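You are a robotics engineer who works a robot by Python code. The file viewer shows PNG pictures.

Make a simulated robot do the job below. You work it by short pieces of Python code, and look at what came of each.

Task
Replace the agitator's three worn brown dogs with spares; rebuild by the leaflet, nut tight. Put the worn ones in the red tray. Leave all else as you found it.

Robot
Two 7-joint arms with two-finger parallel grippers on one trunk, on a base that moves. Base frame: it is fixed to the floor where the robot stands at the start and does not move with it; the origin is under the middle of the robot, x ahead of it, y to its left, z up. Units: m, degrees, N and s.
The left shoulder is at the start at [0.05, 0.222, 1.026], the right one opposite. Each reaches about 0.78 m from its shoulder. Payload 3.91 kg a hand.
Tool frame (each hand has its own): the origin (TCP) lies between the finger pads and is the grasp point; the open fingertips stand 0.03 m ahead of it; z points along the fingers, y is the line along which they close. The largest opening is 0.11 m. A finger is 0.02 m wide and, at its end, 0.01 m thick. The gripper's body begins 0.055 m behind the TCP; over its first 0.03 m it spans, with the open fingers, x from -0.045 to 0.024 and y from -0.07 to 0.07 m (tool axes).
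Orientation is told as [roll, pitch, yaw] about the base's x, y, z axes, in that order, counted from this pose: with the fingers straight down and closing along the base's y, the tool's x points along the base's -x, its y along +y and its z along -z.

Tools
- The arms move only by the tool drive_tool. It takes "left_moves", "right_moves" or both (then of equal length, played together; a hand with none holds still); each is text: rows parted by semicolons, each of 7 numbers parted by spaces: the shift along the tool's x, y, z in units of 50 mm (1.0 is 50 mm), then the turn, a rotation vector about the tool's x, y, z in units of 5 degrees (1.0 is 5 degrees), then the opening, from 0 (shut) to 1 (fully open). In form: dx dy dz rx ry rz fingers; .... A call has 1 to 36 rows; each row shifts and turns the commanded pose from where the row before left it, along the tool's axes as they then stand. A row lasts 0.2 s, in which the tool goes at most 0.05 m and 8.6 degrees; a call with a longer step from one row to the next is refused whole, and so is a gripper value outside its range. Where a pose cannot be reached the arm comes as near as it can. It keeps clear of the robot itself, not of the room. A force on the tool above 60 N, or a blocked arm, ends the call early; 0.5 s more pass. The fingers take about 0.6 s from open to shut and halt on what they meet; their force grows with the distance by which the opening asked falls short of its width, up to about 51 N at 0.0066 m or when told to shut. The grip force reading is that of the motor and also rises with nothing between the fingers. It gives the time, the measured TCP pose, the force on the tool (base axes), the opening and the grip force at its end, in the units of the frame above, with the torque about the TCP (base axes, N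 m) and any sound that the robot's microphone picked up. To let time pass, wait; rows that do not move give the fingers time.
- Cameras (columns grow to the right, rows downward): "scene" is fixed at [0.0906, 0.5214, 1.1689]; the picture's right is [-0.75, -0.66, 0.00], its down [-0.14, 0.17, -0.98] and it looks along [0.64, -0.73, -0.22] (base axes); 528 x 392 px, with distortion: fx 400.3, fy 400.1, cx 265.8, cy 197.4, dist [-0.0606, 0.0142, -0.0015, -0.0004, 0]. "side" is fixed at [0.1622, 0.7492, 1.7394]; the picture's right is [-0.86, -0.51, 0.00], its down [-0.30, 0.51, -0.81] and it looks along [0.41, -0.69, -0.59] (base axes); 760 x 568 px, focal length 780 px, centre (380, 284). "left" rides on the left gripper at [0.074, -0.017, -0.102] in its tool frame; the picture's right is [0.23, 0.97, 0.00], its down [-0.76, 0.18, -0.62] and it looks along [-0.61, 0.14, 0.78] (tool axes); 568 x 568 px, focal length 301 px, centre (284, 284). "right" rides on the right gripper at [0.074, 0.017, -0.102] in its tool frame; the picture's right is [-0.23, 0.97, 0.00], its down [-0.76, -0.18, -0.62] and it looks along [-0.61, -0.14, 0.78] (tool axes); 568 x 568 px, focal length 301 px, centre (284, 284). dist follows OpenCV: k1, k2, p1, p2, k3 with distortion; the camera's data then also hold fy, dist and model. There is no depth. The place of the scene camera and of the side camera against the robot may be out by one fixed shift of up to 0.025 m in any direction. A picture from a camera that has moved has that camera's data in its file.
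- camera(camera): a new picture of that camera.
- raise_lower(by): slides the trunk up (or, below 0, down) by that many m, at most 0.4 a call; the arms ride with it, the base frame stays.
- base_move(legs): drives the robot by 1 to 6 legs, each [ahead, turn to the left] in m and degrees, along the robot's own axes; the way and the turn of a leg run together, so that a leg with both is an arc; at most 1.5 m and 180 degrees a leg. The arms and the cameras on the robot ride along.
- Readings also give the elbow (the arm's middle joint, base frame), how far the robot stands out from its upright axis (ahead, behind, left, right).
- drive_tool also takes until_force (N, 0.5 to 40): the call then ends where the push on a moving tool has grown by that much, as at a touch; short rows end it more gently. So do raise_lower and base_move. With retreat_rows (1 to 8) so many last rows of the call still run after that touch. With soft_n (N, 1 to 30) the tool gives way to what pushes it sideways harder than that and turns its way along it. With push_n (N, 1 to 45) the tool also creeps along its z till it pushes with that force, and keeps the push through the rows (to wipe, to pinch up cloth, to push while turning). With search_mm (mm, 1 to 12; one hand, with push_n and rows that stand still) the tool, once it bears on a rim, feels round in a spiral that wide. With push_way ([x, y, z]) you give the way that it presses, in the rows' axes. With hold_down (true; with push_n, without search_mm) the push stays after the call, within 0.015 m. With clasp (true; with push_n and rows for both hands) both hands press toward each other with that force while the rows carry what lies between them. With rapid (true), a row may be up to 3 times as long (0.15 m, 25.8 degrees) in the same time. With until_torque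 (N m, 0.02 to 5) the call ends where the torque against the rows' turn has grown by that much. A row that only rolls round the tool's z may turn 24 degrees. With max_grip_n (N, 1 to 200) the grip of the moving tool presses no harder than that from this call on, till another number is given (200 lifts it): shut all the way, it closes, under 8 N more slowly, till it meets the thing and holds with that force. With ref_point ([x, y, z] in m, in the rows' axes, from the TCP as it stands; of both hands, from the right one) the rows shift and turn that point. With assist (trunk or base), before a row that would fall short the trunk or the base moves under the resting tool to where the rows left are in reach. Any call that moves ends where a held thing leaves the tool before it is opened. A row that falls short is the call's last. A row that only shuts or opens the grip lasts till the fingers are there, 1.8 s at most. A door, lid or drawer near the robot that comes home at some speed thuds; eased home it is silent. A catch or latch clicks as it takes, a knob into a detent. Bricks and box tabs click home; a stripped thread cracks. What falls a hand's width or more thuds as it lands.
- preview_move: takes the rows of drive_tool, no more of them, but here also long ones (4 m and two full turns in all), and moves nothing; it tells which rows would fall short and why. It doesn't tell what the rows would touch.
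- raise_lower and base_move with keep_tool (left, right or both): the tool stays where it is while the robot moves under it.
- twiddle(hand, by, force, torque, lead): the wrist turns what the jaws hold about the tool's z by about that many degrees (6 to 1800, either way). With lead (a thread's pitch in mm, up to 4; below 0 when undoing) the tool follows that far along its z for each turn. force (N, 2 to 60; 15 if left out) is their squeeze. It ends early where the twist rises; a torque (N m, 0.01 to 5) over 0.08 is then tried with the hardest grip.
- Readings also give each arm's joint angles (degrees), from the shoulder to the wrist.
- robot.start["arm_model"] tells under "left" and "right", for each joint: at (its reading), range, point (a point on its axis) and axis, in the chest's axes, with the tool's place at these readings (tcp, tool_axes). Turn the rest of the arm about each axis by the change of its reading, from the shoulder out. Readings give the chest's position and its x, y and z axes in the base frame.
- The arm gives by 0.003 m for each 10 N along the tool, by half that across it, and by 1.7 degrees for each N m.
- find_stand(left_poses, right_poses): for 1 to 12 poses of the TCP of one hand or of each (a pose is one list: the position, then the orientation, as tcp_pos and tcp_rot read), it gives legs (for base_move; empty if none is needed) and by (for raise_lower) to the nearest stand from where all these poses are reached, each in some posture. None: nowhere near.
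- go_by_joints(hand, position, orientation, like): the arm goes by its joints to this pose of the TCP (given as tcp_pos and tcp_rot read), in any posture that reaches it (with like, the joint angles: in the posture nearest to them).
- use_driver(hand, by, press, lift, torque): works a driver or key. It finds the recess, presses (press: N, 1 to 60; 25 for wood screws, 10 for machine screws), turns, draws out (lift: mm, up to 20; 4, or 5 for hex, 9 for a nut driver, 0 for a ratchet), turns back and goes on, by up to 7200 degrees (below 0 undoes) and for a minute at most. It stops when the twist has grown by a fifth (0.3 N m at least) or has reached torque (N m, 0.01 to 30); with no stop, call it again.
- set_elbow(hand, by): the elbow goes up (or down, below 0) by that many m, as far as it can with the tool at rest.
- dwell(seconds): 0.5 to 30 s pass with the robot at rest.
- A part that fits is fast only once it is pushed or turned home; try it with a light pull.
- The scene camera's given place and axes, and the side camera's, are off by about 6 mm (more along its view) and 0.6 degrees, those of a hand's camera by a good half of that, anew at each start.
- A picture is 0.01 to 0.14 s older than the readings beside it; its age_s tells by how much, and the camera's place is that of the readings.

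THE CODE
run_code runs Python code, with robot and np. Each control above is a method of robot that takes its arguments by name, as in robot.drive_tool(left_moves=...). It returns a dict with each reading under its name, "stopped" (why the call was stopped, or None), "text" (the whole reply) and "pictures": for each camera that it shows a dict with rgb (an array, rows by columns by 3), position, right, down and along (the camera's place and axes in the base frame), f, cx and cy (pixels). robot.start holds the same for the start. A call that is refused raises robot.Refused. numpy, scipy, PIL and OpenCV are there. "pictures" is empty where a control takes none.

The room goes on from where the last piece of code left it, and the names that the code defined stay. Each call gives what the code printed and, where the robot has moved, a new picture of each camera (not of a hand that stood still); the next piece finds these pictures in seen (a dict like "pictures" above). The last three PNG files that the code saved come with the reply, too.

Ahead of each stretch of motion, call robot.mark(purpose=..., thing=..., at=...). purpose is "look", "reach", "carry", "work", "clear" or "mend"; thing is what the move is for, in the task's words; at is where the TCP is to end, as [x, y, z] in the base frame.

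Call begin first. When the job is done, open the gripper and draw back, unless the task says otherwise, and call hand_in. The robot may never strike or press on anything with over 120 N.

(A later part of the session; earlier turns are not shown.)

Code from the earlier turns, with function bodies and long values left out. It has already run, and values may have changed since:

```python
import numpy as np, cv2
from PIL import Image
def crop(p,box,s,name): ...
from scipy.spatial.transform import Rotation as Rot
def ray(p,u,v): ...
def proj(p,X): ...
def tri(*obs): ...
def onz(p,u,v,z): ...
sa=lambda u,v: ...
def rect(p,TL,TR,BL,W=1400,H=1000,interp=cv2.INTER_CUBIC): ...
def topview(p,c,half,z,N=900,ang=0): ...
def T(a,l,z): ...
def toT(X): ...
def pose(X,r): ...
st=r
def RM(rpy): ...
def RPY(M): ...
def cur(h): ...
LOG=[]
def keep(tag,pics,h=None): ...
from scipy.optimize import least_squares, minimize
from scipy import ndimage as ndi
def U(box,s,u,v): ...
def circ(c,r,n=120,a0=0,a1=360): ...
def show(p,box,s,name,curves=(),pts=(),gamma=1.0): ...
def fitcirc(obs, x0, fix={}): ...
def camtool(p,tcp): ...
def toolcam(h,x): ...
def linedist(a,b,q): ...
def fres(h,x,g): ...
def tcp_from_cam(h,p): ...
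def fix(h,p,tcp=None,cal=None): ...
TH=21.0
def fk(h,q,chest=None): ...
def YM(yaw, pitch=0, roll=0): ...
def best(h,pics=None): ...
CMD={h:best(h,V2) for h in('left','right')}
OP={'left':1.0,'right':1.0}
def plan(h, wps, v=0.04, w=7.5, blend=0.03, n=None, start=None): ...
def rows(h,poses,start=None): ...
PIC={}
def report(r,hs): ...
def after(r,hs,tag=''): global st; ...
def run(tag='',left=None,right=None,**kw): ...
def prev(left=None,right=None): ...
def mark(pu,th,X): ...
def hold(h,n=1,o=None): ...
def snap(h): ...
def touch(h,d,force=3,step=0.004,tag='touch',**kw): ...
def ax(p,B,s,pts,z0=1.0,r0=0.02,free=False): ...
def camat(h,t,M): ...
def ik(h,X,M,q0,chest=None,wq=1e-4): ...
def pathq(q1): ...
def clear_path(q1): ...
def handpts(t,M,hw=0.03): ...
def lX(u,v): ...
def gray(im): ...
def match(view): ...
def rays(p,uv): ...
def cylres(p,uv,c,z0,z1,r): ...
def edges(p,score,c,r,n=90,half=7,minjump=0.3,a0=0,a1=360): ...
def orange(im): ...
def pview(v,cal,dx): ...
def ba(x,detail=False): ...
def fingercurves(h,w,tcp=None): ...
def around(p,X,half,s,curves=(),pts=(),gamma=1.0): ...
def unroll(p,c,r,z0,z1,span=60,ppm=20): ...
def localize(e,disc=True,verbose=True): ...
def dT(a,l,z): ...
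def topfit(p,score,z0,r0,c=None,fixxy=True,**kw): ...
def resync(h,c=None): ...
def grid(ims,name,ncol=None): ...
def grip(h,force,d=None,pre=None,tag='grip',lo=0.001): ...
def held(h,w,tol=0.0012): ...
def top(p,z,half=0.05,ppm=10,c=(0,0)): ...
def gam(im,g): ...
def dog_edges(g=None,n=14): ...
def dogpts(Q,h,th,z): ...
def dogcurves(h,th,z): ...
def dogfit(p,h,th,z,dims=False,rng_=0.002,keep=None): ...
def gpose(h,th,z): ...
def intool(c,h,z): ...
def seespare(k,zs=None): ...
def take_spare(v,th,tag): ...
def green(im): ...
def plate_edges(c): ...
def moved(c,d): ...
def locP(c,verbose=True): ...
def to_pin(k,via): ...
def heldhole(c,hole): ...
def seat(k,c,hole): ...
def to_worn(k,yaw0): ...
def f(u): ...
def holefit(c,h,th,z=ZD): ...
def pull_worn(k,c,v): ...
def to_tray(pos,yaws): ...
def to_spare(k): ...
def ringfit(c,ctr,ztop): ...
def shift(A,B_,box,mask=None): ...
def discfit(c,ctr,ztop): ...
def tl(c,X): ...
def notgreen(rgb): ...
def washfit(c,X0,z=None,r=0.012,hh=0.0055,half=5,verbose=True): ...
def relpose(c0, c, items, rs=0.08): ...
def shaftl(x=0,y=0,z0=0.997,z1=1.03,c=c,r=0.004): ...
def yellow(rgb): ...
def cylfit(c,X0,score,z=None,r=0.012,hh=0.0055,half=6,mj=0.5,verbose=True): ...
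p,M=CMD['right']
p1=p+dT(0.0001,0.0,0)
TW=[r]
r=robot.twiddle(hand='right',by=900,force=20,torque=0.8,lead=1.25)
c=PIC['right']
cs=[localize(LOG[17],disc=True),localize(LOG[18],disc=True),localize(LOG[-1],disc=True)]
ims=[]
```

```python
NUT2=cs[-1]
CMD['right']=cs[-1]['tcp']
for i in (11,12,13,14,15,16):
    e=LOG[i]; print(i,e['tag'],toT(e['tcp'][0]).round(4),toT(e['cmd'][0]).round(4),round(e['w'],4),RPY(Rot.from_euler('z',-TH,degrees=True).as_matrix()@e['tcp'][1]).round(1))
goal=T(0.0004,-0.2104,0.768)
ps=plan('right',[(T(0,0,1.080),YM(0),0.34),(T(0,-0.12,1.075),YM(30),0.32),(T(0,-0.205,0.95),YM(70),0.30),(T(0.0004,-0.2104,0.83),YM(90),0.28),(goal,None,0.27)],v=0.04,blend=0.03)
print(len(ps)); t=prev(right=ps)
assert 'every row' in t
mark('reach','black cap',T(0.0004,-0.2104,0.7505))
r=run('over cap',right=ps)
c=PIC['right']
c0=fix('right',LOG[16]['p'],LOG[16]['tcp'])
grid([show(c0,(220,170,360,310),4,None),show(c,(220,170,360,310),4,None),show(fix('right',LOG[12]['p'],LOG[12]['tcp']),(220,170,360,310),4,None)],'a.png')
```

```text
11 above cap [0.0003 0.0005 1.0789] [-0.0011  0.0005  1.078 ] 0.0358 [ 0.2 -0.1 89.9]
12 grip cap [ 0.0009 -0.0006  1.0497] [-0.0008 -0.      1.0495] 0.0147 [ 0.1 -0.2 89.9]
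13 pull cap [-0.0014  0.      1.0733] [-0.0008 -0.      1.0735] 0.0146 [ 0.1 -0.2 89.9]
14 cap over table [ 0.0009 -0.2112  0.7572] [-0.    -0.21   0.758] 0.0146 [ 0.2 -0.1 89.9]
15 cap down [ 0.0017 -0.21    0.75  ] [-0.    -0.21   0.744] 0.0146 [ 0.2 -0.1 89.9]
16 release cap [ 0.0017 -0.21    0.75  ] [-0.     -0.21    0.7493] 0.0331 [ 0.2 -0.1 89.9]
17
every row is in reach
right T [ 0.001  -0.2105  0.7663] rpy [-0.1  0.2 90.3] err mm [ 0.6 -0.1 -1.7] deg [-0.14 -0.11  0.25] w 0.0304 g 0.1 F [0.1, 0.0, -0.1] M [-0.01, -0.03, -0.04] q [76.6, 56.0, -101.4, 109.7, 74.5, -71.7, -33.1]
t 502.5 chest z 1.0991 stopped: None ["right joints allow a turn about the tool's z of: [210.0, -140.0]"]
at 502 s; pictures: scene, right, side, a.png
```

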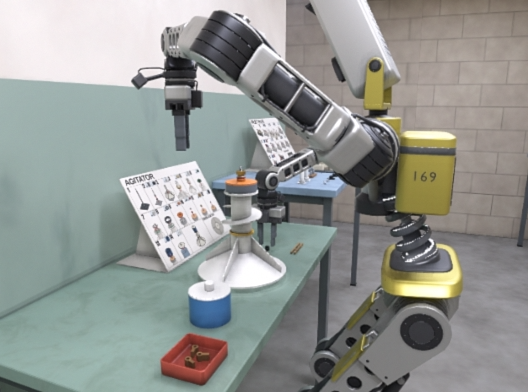

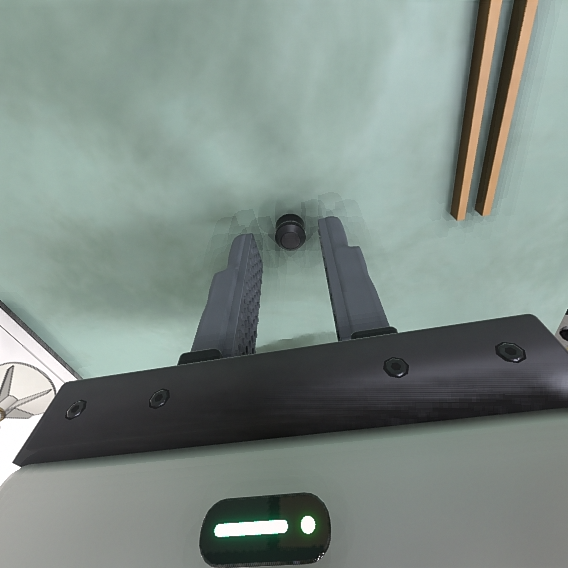

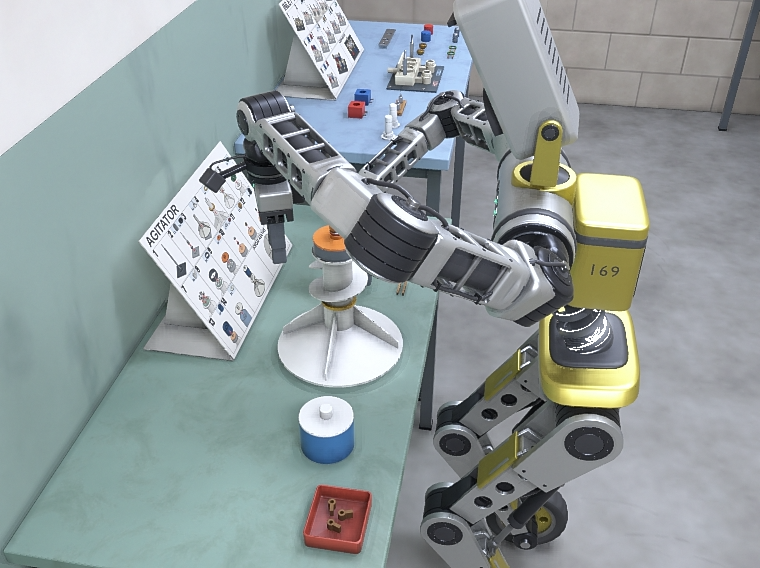

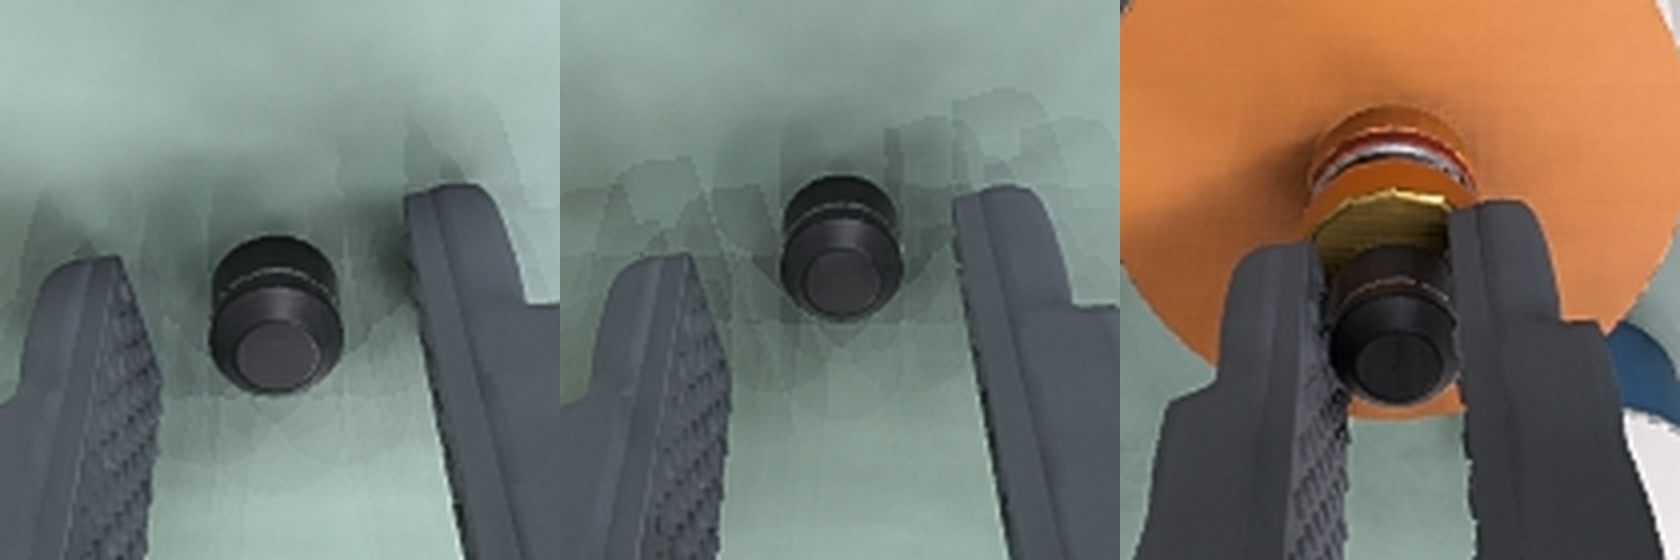

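```python
def dark(rgb):
    f=rgb.astype(float); return ndi.gaussian_filter(-f[...,1]/80,0.4)
C0=T(0.0004,-0.2104,0.7330)
kwc=dict(r=0.0078,hh=0.0133,half=7,mj=0.4)
def capfit(c,z=None):
    X=np.array(C0)
    for it in range(3):
        sc=dark(c['rgb'])
        e=np.vstack([edges(c,sc,X-np.array([0,0,dz]),0.0078,n=50,half=5,minjump=0.5) for dz in (0,0.0133)])
        def f(u):
            zz=u[2] if z is None else z
            return np.r_[cylres(c,e,u[:2],zz-0.0133,zz,u[3])/0.00015,(u[2]-C0[2])/0.01,(u[3]-0.0078)/(0.00001 if z is None else 0.01)]
        s=least_squares(f,np.r_[X,0.0078],x_scale=1e-3,loss='cauchy');X=s.x[:3].copy()
        if z is not None: X[2]=z
    print('n',len(e),'res',np.median(abs(s.fun)).round(2),'r',s.x[3].round(5),'T',toT(X)*1e3,'tool',tl(c,X)*1e3);return X
Xa=capfit(c0);Xa2=capfit(c0,0.733);Xb=capfit(c);Xb2=capfit(c,0.733)
u=relpose(c0,c,[(onz(c0,490,225,0.726),25)]) if False else None
grid([show(k,(255,200,325,280),8,None,[circ(X,0.0078),circ(X-np.array([0,0,0.0133]),0.0078)]) for k,X in((c0,Xa2),(c,Xb2))],'a.png')
for i in (11,12,13): cc=localize(LOG[i],disc=True)
```

```text
n 67 res 1.18 r 0.0078 T [   0.9 -208.2  727.9] tool [-2.1885 -0.5611 21.3978]
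n 70 res 1.2 r 0.00756 T [   0.3 -211.6  733. ] tool [ 1.1591  0.1155 16.3415]
n 65 res 0.91 r 0.0078 T [   0.6 -207.9  727.2] tool [-2.7159  0.3892 39.0822]
n 68 res 1.08 r 0.00741 T [   0.1 -211.1  733. ] tool [ 0.4404  0.9639 33.3135]
above cap 26 85 read [  -0.3    0.6 1077.5] seen [  -0.6    0.9 1077.3] tip [  -0.7    0.9 1048.4] cmd [  -1.1    0.5 1078. ]
grip cap 22 67 read [  -0.3   -0.  1048.9] seen [   0.1    0.  1048.7] tip [   0.     0.1 1019.7] cmd [  -0.8   -0.  1049.5]
pull cap 26 67 read [  -1.6    0.1 1072.7] seen [  -1.     0.4 1072.8] tip [  -1.     0.5 1043.9] cmd [  -0.8   -0.  1073.5]
at 502 s; pictures: a.png
```

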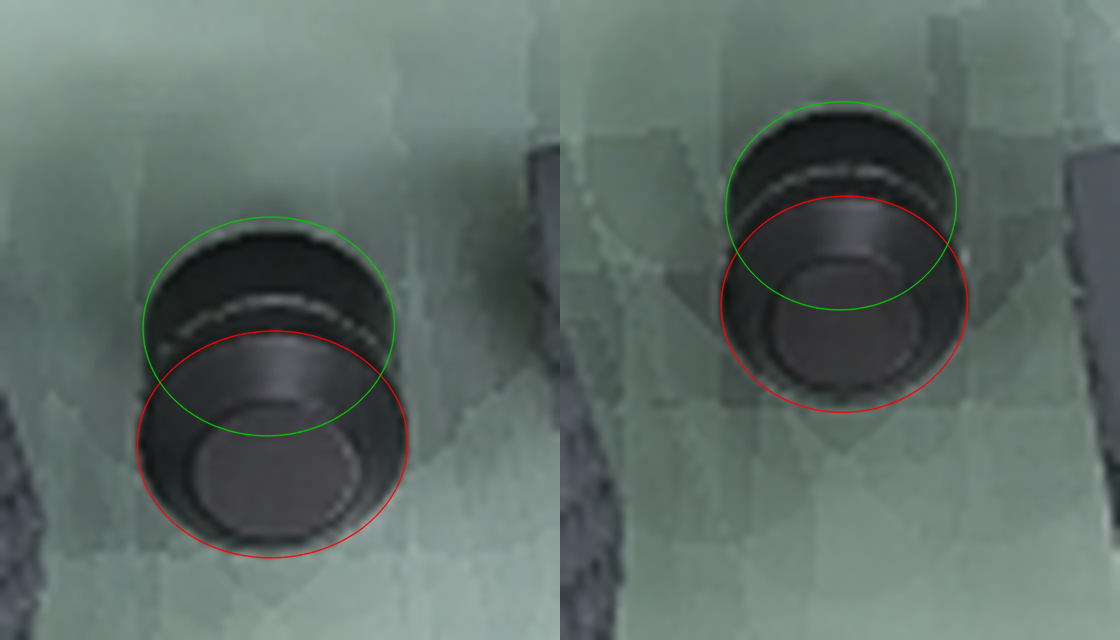

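```python
p,M=CMD['right']
d=M@np.array([-0.0003,0.0009,0.0157])
ps=plan('right',[(p+d,None,0.22)],v=0.012)
ps.append((ps[-1][0],ps[-1][1],0.0))
r=run('regrip cap',right=ps,max_grip_n=30)
c=PIC['right']; CAPH=c
wc=st['right_gripper_width']
ref=[fix('right',LOG[i]['p'],LOG[i]['tcp']) for i in (12,13,15)]
grid([show(k,(255,205,325,285),6,None) for k in ref+[c]],'a.png')
for k in ref: print(shift(k,c,(274,238,305,272)))
```

```text
right T [ 0.     -0.2106  0.7522] rpy [-0.1  0.1 90.3] err mm [ 0.5 -0.5 -0.1] deg [-0.1  -0.14  0.29] w 0.0151 g 29.9 F [-0.5, -0.4, 0.1] M [0.0, 0.01, -0.02] q [74.8, 55.2, -101.9, 108.4, 73.0, -70.1, -32.9]
t 504.3 chest z 1.099 stopped: None ["right joints allow a turn about the tool's z of: [210.0, -140.0]"]
(array([ 0.53, -3.81], dtype=float32), 0.84)
(array([ 0.33, -3.94], dtype=float32), 0.73)
(array([-0.43, -3.93], dtype=float32), 0.9)
at 504 s; pictures: scene, right, side, a.png
```

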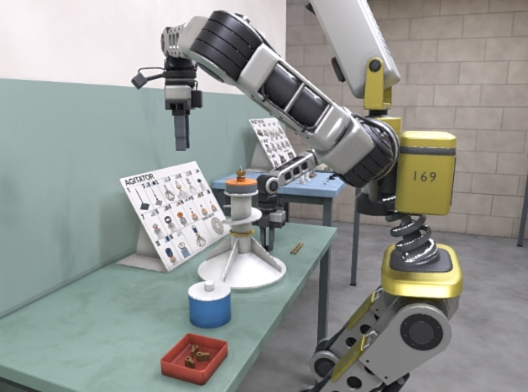

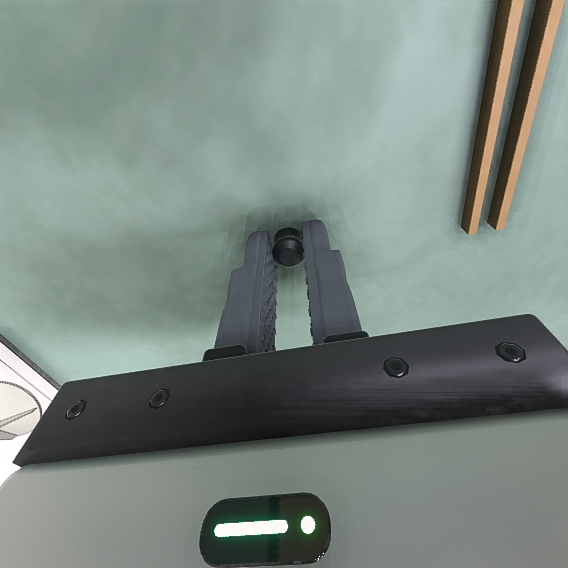

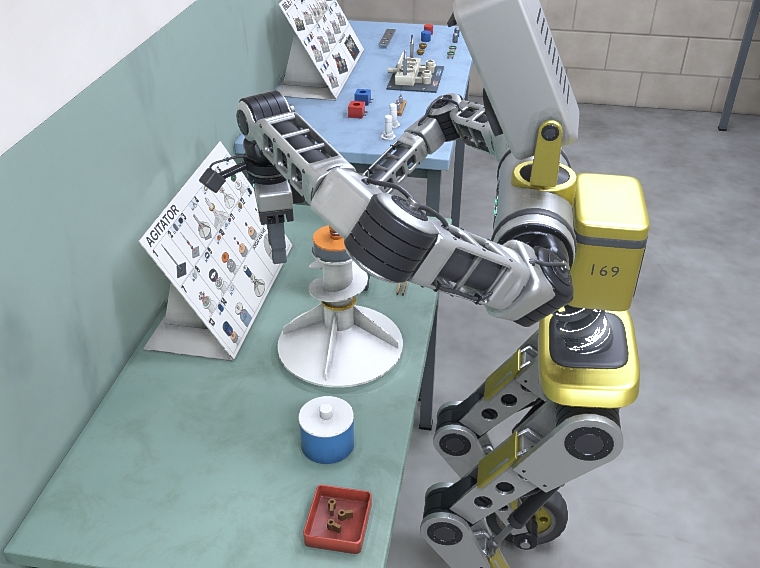

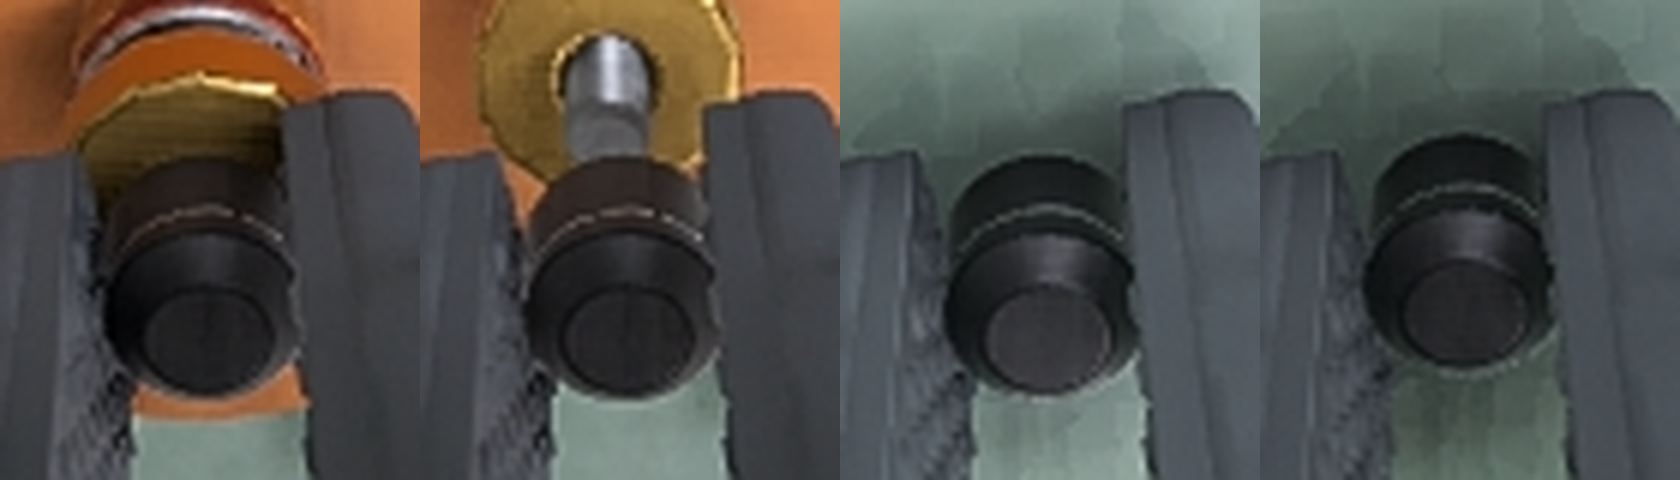

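```python
grid([c0['rgb'],c['rgb']],'a.png')
c15=ref[2]
print('drop at release',shift(c15,c0,(276,238,303,272)))
print('cap now vs released',shift(c0,c,(276,236,303,270)))
items=[(onz(c0,472,230,0.724),20),(onz(c0,500,226,0.724),20)]
try:
    u=relpose(c0,c,items+[(onz(c0,25,400,0.80),22)])
except Exception as e: print(e)
for k in (c15,c0,c): print(toT(k['tcp'][0])*1e3)
```

```text
drop at release (array([ 0.31, -2.17], dtype=float32), 0.93)
cap now vs released (array([-0.31, -1.7 ], dtype=float32), 0.85)
(452, 209, 492, 249) [-3.41 -0.59] 0.93
(479, 205, 519, 245) [-3.89 -0.06] 0.99
(2, 377, 46, 421) [-1.12 -4.63] 0.86
tool shift mm [-0.1442  1.0535 -1.2597] rot [-0.0268 -0.113   0.1834] res 2.3
[   0.5 -210.5  749.3]
[   0.4 -210.4  749.3]
[   0.  -210.6  752.2]
at 504 s; pictures: a.png
```

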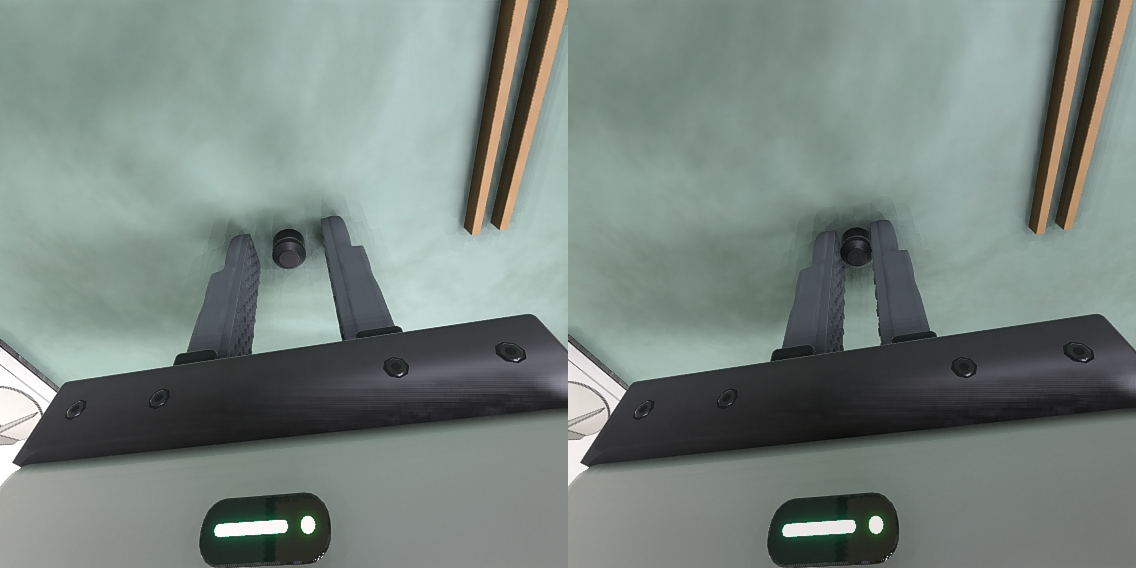

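```python
p,M=CMD['right']
goal=T(0,0,1.0670)
ps=plan('right',[(p+np.array([0,0,0.06]),None,0),(T(0,-0.20,0.95),YM(89.7),0),(T(0,-0.11,1.085),None,0),(T(0,0,1.085),None,0),(goal,None,0)],v=0.04,blend=0.035)
print(len(ps)); t=prev(right=ps); assert 'every row' in t
mark('carry','black cap',T(0,0,1.0523))
r=run('cap over shaft',right=ps); held('right',wc)
c=localize(LOG[-1],disc=True); localize(LOG[-1],disc=False)
print(shift(CAPH,c,(276,236,303,266)))
cu=localize(LOG[13],disc=True)
ims=[]
for k,dz in ((cu,0.0269),(c,0.0305)):
    t,M=k['tcp']; W=t+M@np.array([0,0,dz])
    ims.append(show(k,(250,180,330,290),8,None,shaftl(c=k,z0=1.0175)+[circ(T(0,0,1.030),0.003),circ(W,0.0073),circ(W+[0,0,0.016],0.0046),circ(T(0,0,1.0175),0.0126),circ(T(0,0,1.0175),0.0046)]))
grid(ims,'a.png')
```

```text
14
every row is in reach
right T [-0.0017  0.0002  1.0663] rpy [-0.3  0.1 89.8] err mm [-1.7  0.2 -0.7] deg [-0.   -0.35  0.09] w 0.015 g 29.3 F [-0.1, 0.3, -1.3] M [0.01, 0.0, 0.02] q [112.5, 19.7, -87.0, 96.1, 112.1, -98.0, -11.1]
t 507.5 chest z 1.0991 stopped: None ["right joints allow a turn about the tool's z of: [220.0, -160.0]"]
cap over shaft 26 68 read [  -1.7    0.2 1066.3] seen [  -0.4    0.8 1067. ] tip [  -0.3    0.7 1038. ] cmd [   0.    0. 1067.]
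cap over shaft 26 0 read [  -1.7    0.2 1066.3] seen [  -1.2    0.8 1066.6] tip [  -1.     0.7 1037.6] cmd [   0.    0. 1067.]
(array([-0.53,  0.27], dtype=float32), 0.54)
pull cap 26 67 read [  -1.6    0.1 1072.7] seen [  -1.     0.4 1072.8] tip [  -1.     0.5 1043.9] cmd [  -0.8   -0.  1073.5]
at 507 s; pictures: scene, right, side, a.png
```

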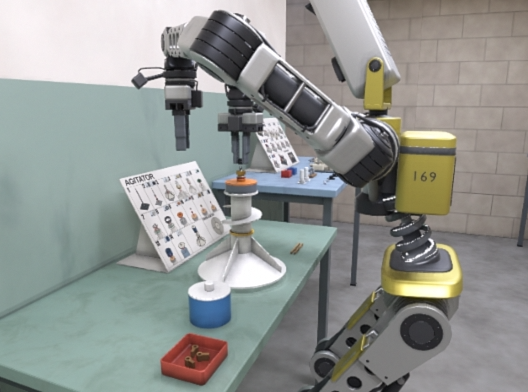

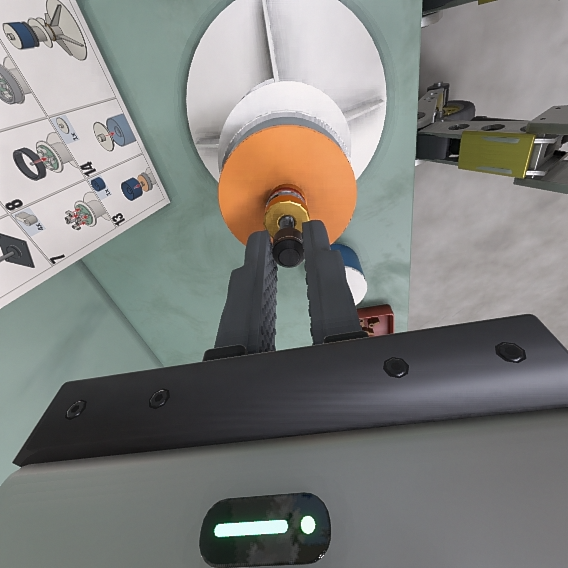

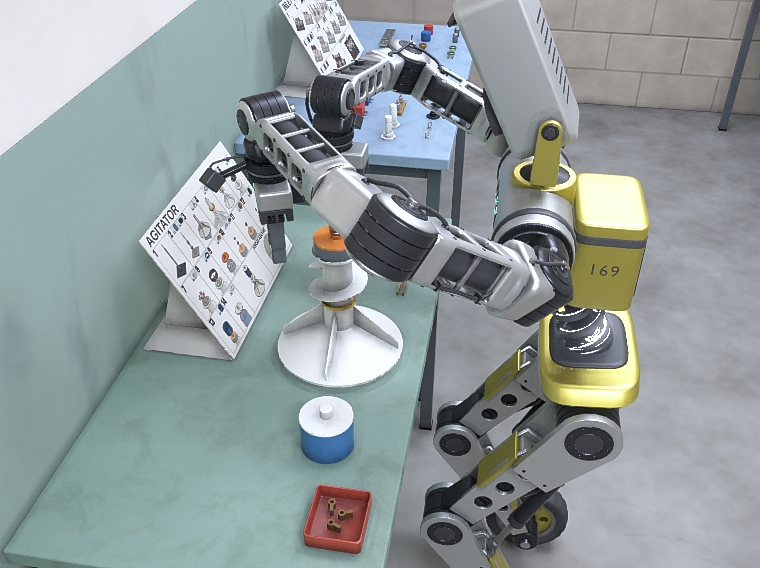

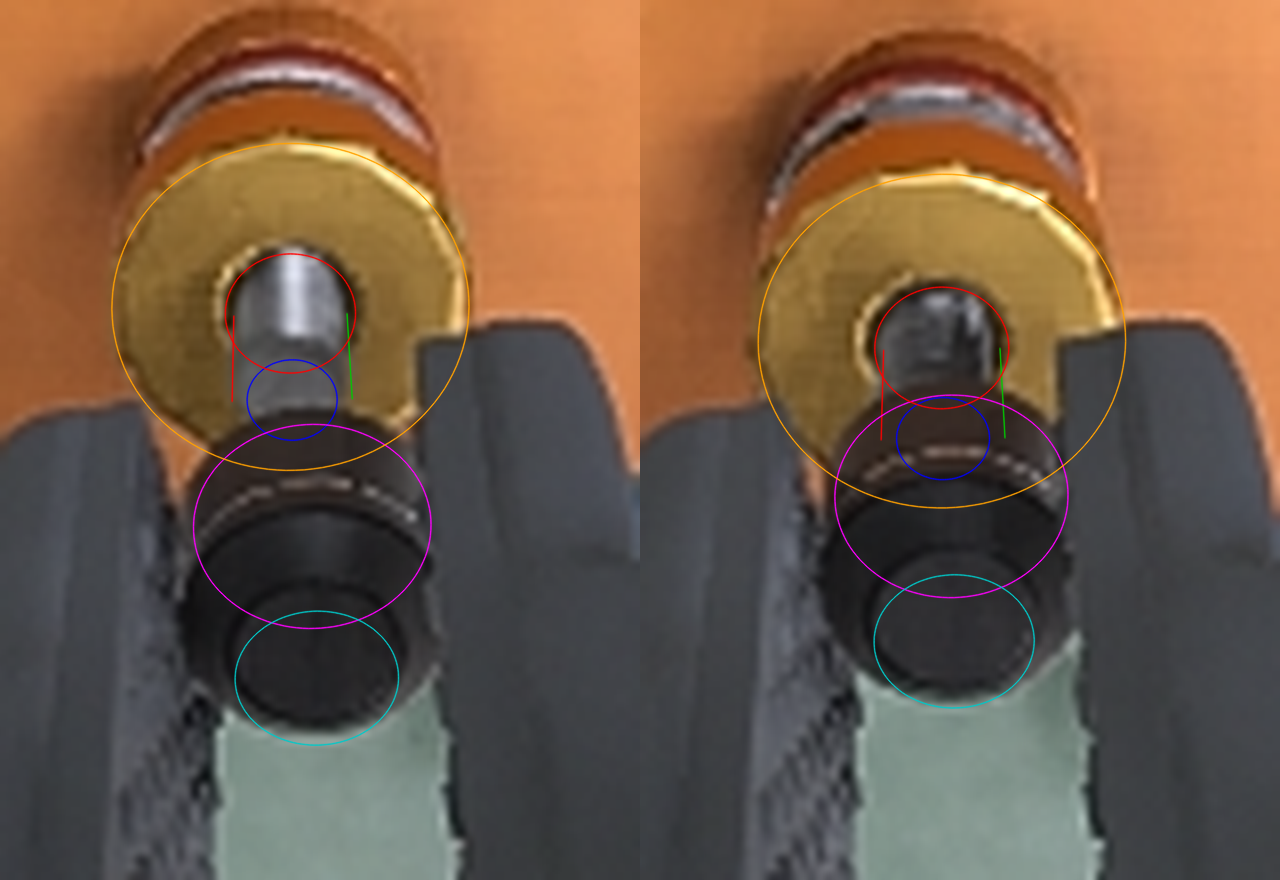

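```python
p,M=CMD['right']
p1=p+dT(0.0008,-0.0006,0)
zs=np.r_[1.0655,np.arange(1.0635,1.0405,-0.002)]
ps=[(np.array([p1[0],p1[1],z]),M,0.0) for z in zs]
mark('work','black cap',T(0,0,1.0523))
r=run('press cap',right=ps,until_force=25)
print(r['text'][-400:])
c=localize(LOG[-1],disc=True)
print(shift(CAPH,c,(276,236,303,266)))
grid([show(ref[0],(240,185,340,285),7,None),show(c,(240,185,340,285),7,None)],'a.png')
```

```text
right T [-0.0003 -0.0004  1.0495] rpy [-0.7 -0.2 89.8] err mm [-1.1  0.2  8. ] deg [ 0.47 -0.57  0.09] w 0.0152 g 30.2 F [-0.3, -0.5, 18.9] M [0.0, 0.05, -0.01] q [110.6, 20.5, -87.7, 98.0, 109.9, -96.2, -10.5]
t 510.4 chest z 1.0989 stopped: None ["right joints allow a turn about the tool's z of: [220.0, -160.0]", 'heard: snap']
 109.9, -96.2, -10.5]
right_elbow: [0.8802, -0.5284, 1.1999]
right joints allow a turn about the tool's z of: [220.0, -160.0]
trunk travel left (down, up): [-0.341, 0.141]
robot x, y, heading: [0.4736, -0.3519, 21.1]
stands out: [0.518, 0.293, 0.463, 0.362]
chest position: [0.472, -0.3535, 1.0989]
chest axes: [[0.9322, 0.362, 0.0013], [-0.362, 0.9322, -0.0001], [-0.0012, -0.0004, 1.0]]
heard: snap
press cap 23 67 read [  -0.3   -0.4 1049.5] seen [   0.2    0.  1050.5] tip [   0.6    0.1 1021.5] cmd [   0.8   -0.6 1041.5]
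(array([-0.9 ,  2.03], dtype=float32), 0.53)
at 510 s; pictures: scene, right, side, a.png
```

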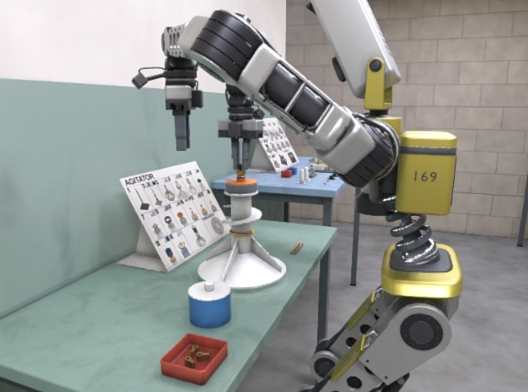

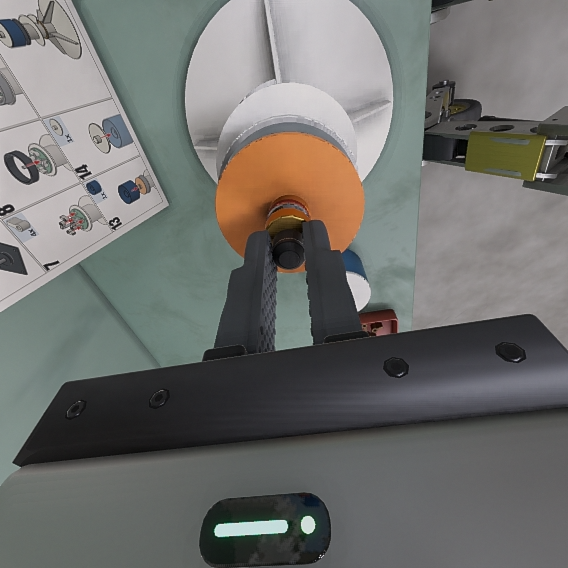

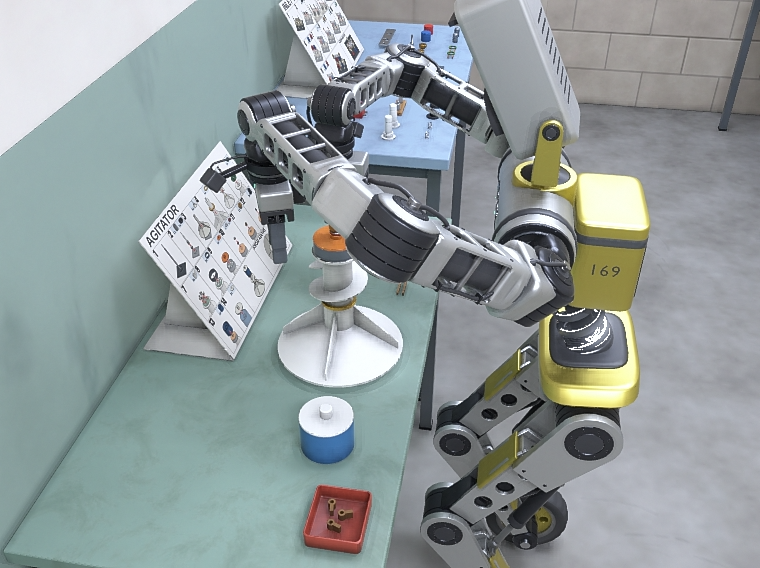

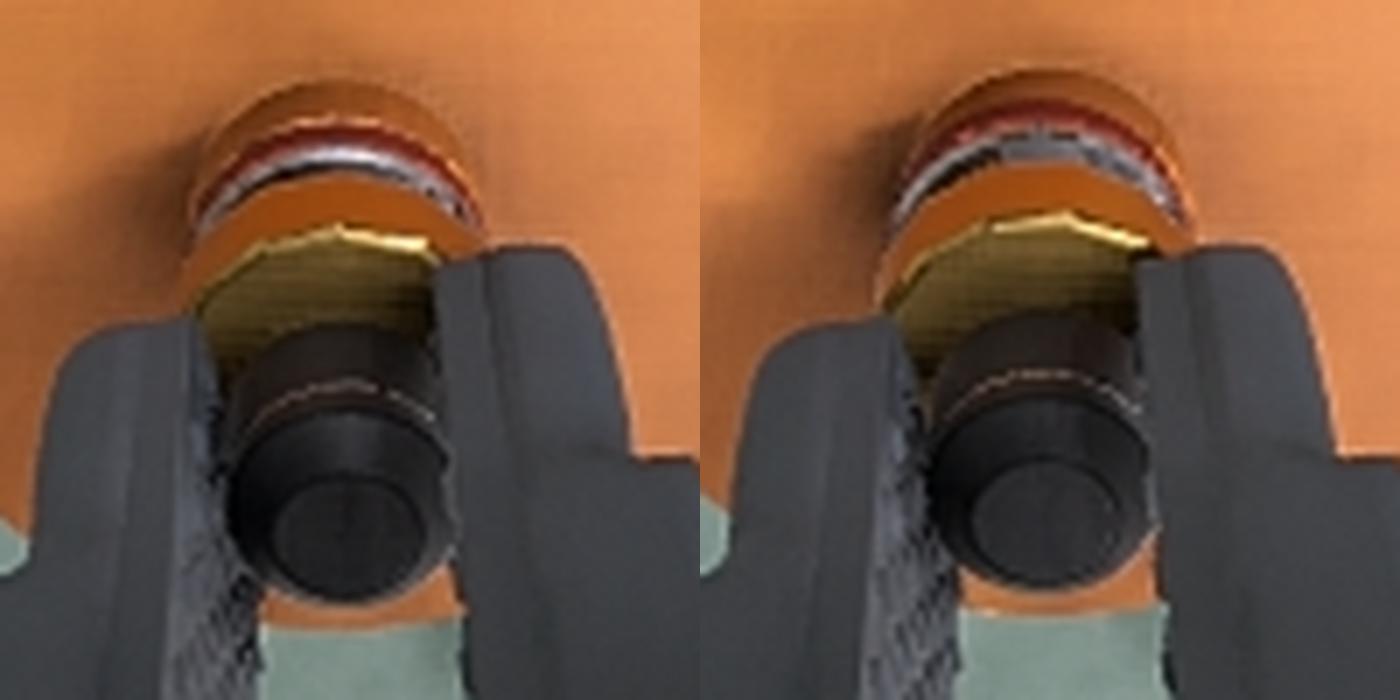

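```python
p,M=CMD['right']
ps=[(np.array([p[0],p[1],z]),M,0.0) for z in (1.045,1.048,1.050,1.0512,1.0512,1.0512)]
r=run('check cap',right=ps)
print(r.get('right_mean force'))
c=localize(LOG[-1],disc=True)
grid([show(ref[0],(240,185,340,285),7,None),show(c,(240,185,340,285),7,None)],'a.png')
```

```text
right T [-0.     -0.0002  1.0496] rpy [-0.3 -0.  89.8] err mm [-0.8  0.4 -1.6] deg [ 0.13 -0.26  0.09] w 0.015 g 29.8 F [-2.4, 2.8, -0.6] M [0.1, 0.03, -0.03] q [110.5, 20.4, -87.6, 97.8, 110.2, -96.5, -10.6]
t 511.7 chest z 1.0989 stopped: None ["right joints allow a turn about the tool's z of: [220.0, -160.0]"]
[-1.37, 1.74, -0.39]
check cap 23 67 read [  -0.    -0.2 1049.6] seen [   0.4    0.1 1050.1] tip [   0.6    0.1 1021.1] cmd [   0.8   -0.6 1051.2]
at 512 s; pictures: scene, side, a.png
```

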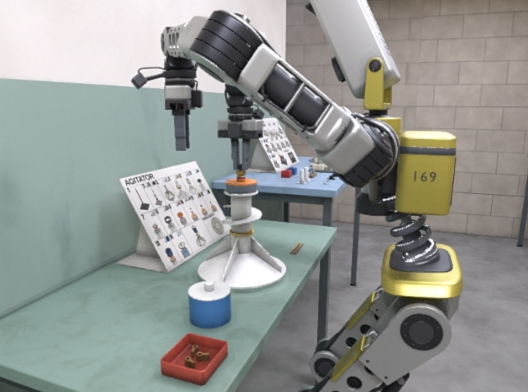

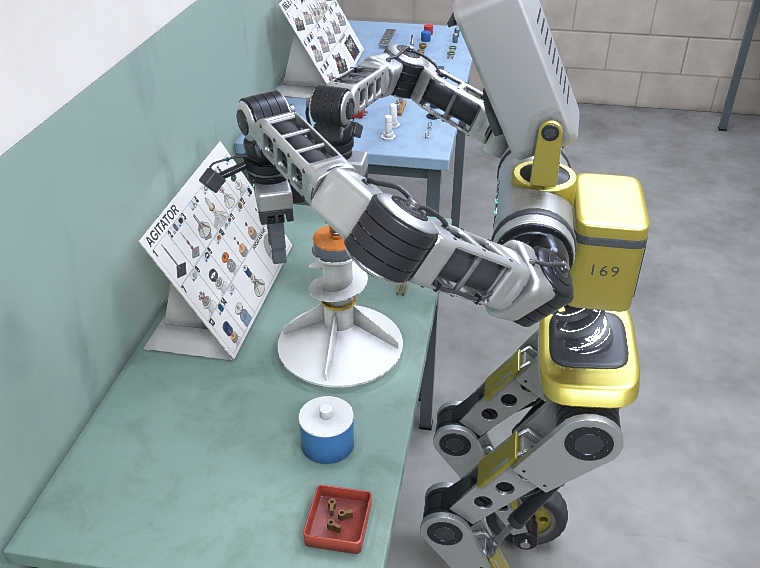

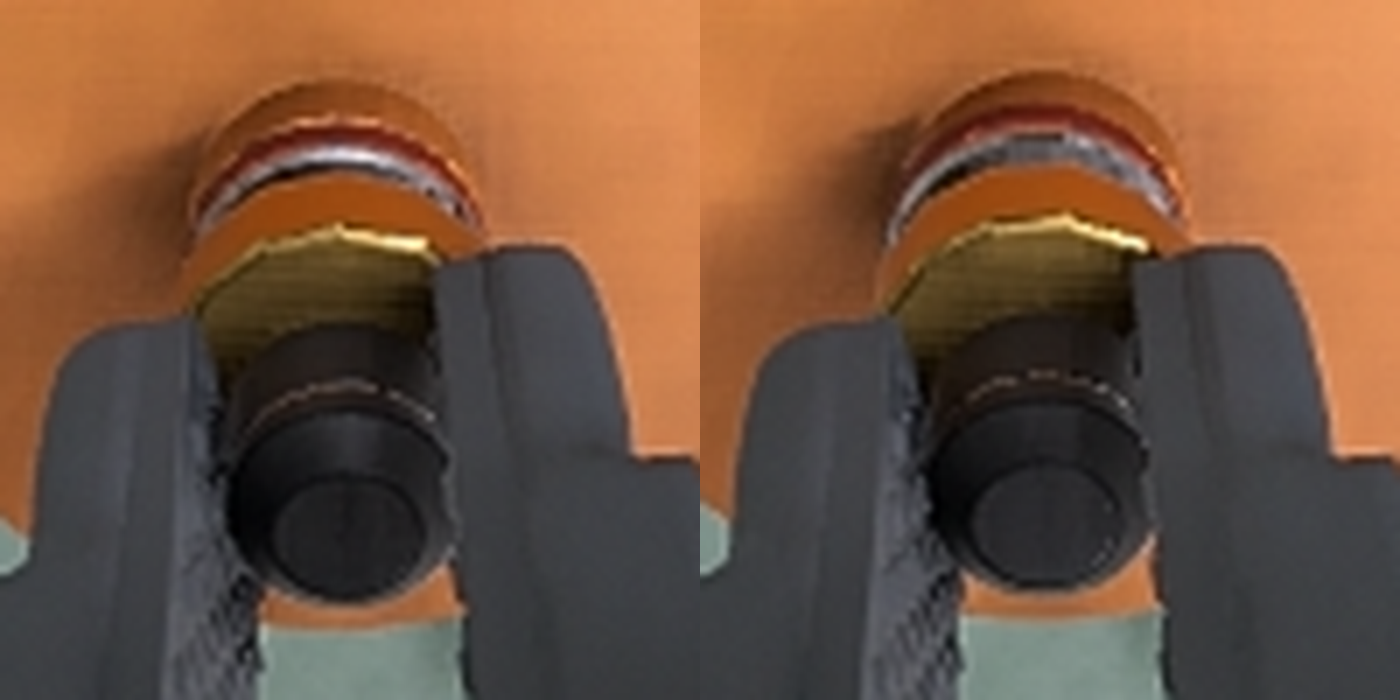

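```python
p,M=CMD['right']
ps=[(p+np.array([0,0,0.0012]),M,0.0)]*3
r=run('check cap 2',right=ps)
print(r.get('right_mean force'))
c=localize(LOG[-1],disc=True)
grid([show(ref[0],(240,185,340,285),7,None),show(c,(240,185,340,285),7,None)],'a.png')
for i in (2,3,4,5,6,7,8):
    e=LOG[i]; print(i,e['tag'],toT(e['tcp'][0]).round(4),toT(e['cmd'][0]).round(4) if 'cmd' in e else '',round(e['w'],4),RPY(Rot.from_euler('z',-TH,degrees=True).as_matrix()@e['tcp'][1]).round(1))
grid([LOG[i]['p']['rgb'] for i in (2,3,4,5,6,7)],'b.png',3)
```

```text
right T [ 0.     -0.0002  1.0497] rpy [-0.2 -0.  89.8] err mm [-0.8  0.4 -2.7] deg [ 0.1  -0.19  0.1 ] w 0.015 g 29.7 F [-2.2, 2.5, -2.4] M [0.05, 0.04, -0.01] q [110.5, 20.4, -87.6, 97.8, 110.3, -96.6, -10.6]
t 512.4 chest z 1.099 stopped: None ["right joints allow a turn about the tool's z of: [220.0, -160.0]"]
[-1.95, 2.2, -2.17]
check cap 2 23 67 read [   0.    -0.2 1049.7] seen [   0.5    0.1 1050.1] tip [   0.6    0.1 1021.1] cmd [   0.8   -0.6 1052.4]
2 above lid [-0.0015  0.0006  1.1105] [-0.0011  0.0005  1.112 ] 0.046 [ 0.2  0.1 -0.1]
3 grip lid [-0.0009  0.0012  1.0876] [-0.0011  0.0005  1.0875] 0.0208 [ 0.2  0.  -0.1]
4 lift lid [-0.0019  0.0003  1.1238] [-0.0011  0.0005  1.125 ] 0.0208 [ 0.2  0.  -0.1]
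5 cup over table [-0.0309  0.2511  0.8374] [-0.0311  0.2505  0.836 ] 0.0208 [ 0.2  0.  -0.1]
6 touch [-0.0306  0.25    0.8235] [-0.0311  0.2505  0.81  ] 0.0208 [ 0.2  0.  -0.1]
7 release cup [-0.0304  0.2506  0.8249] [-0.0311  0.2505  0.8232] 0.0438 [ 0.2  0.  -0.1]
8 left waits [-0.042   0.2214  1.1215] [-0.0411  0.2205  1.12  ] 0.0377 [ -0.1  -0.1 -27.8]
at 512 s; pictures: scene, side, a.png, b.png
```

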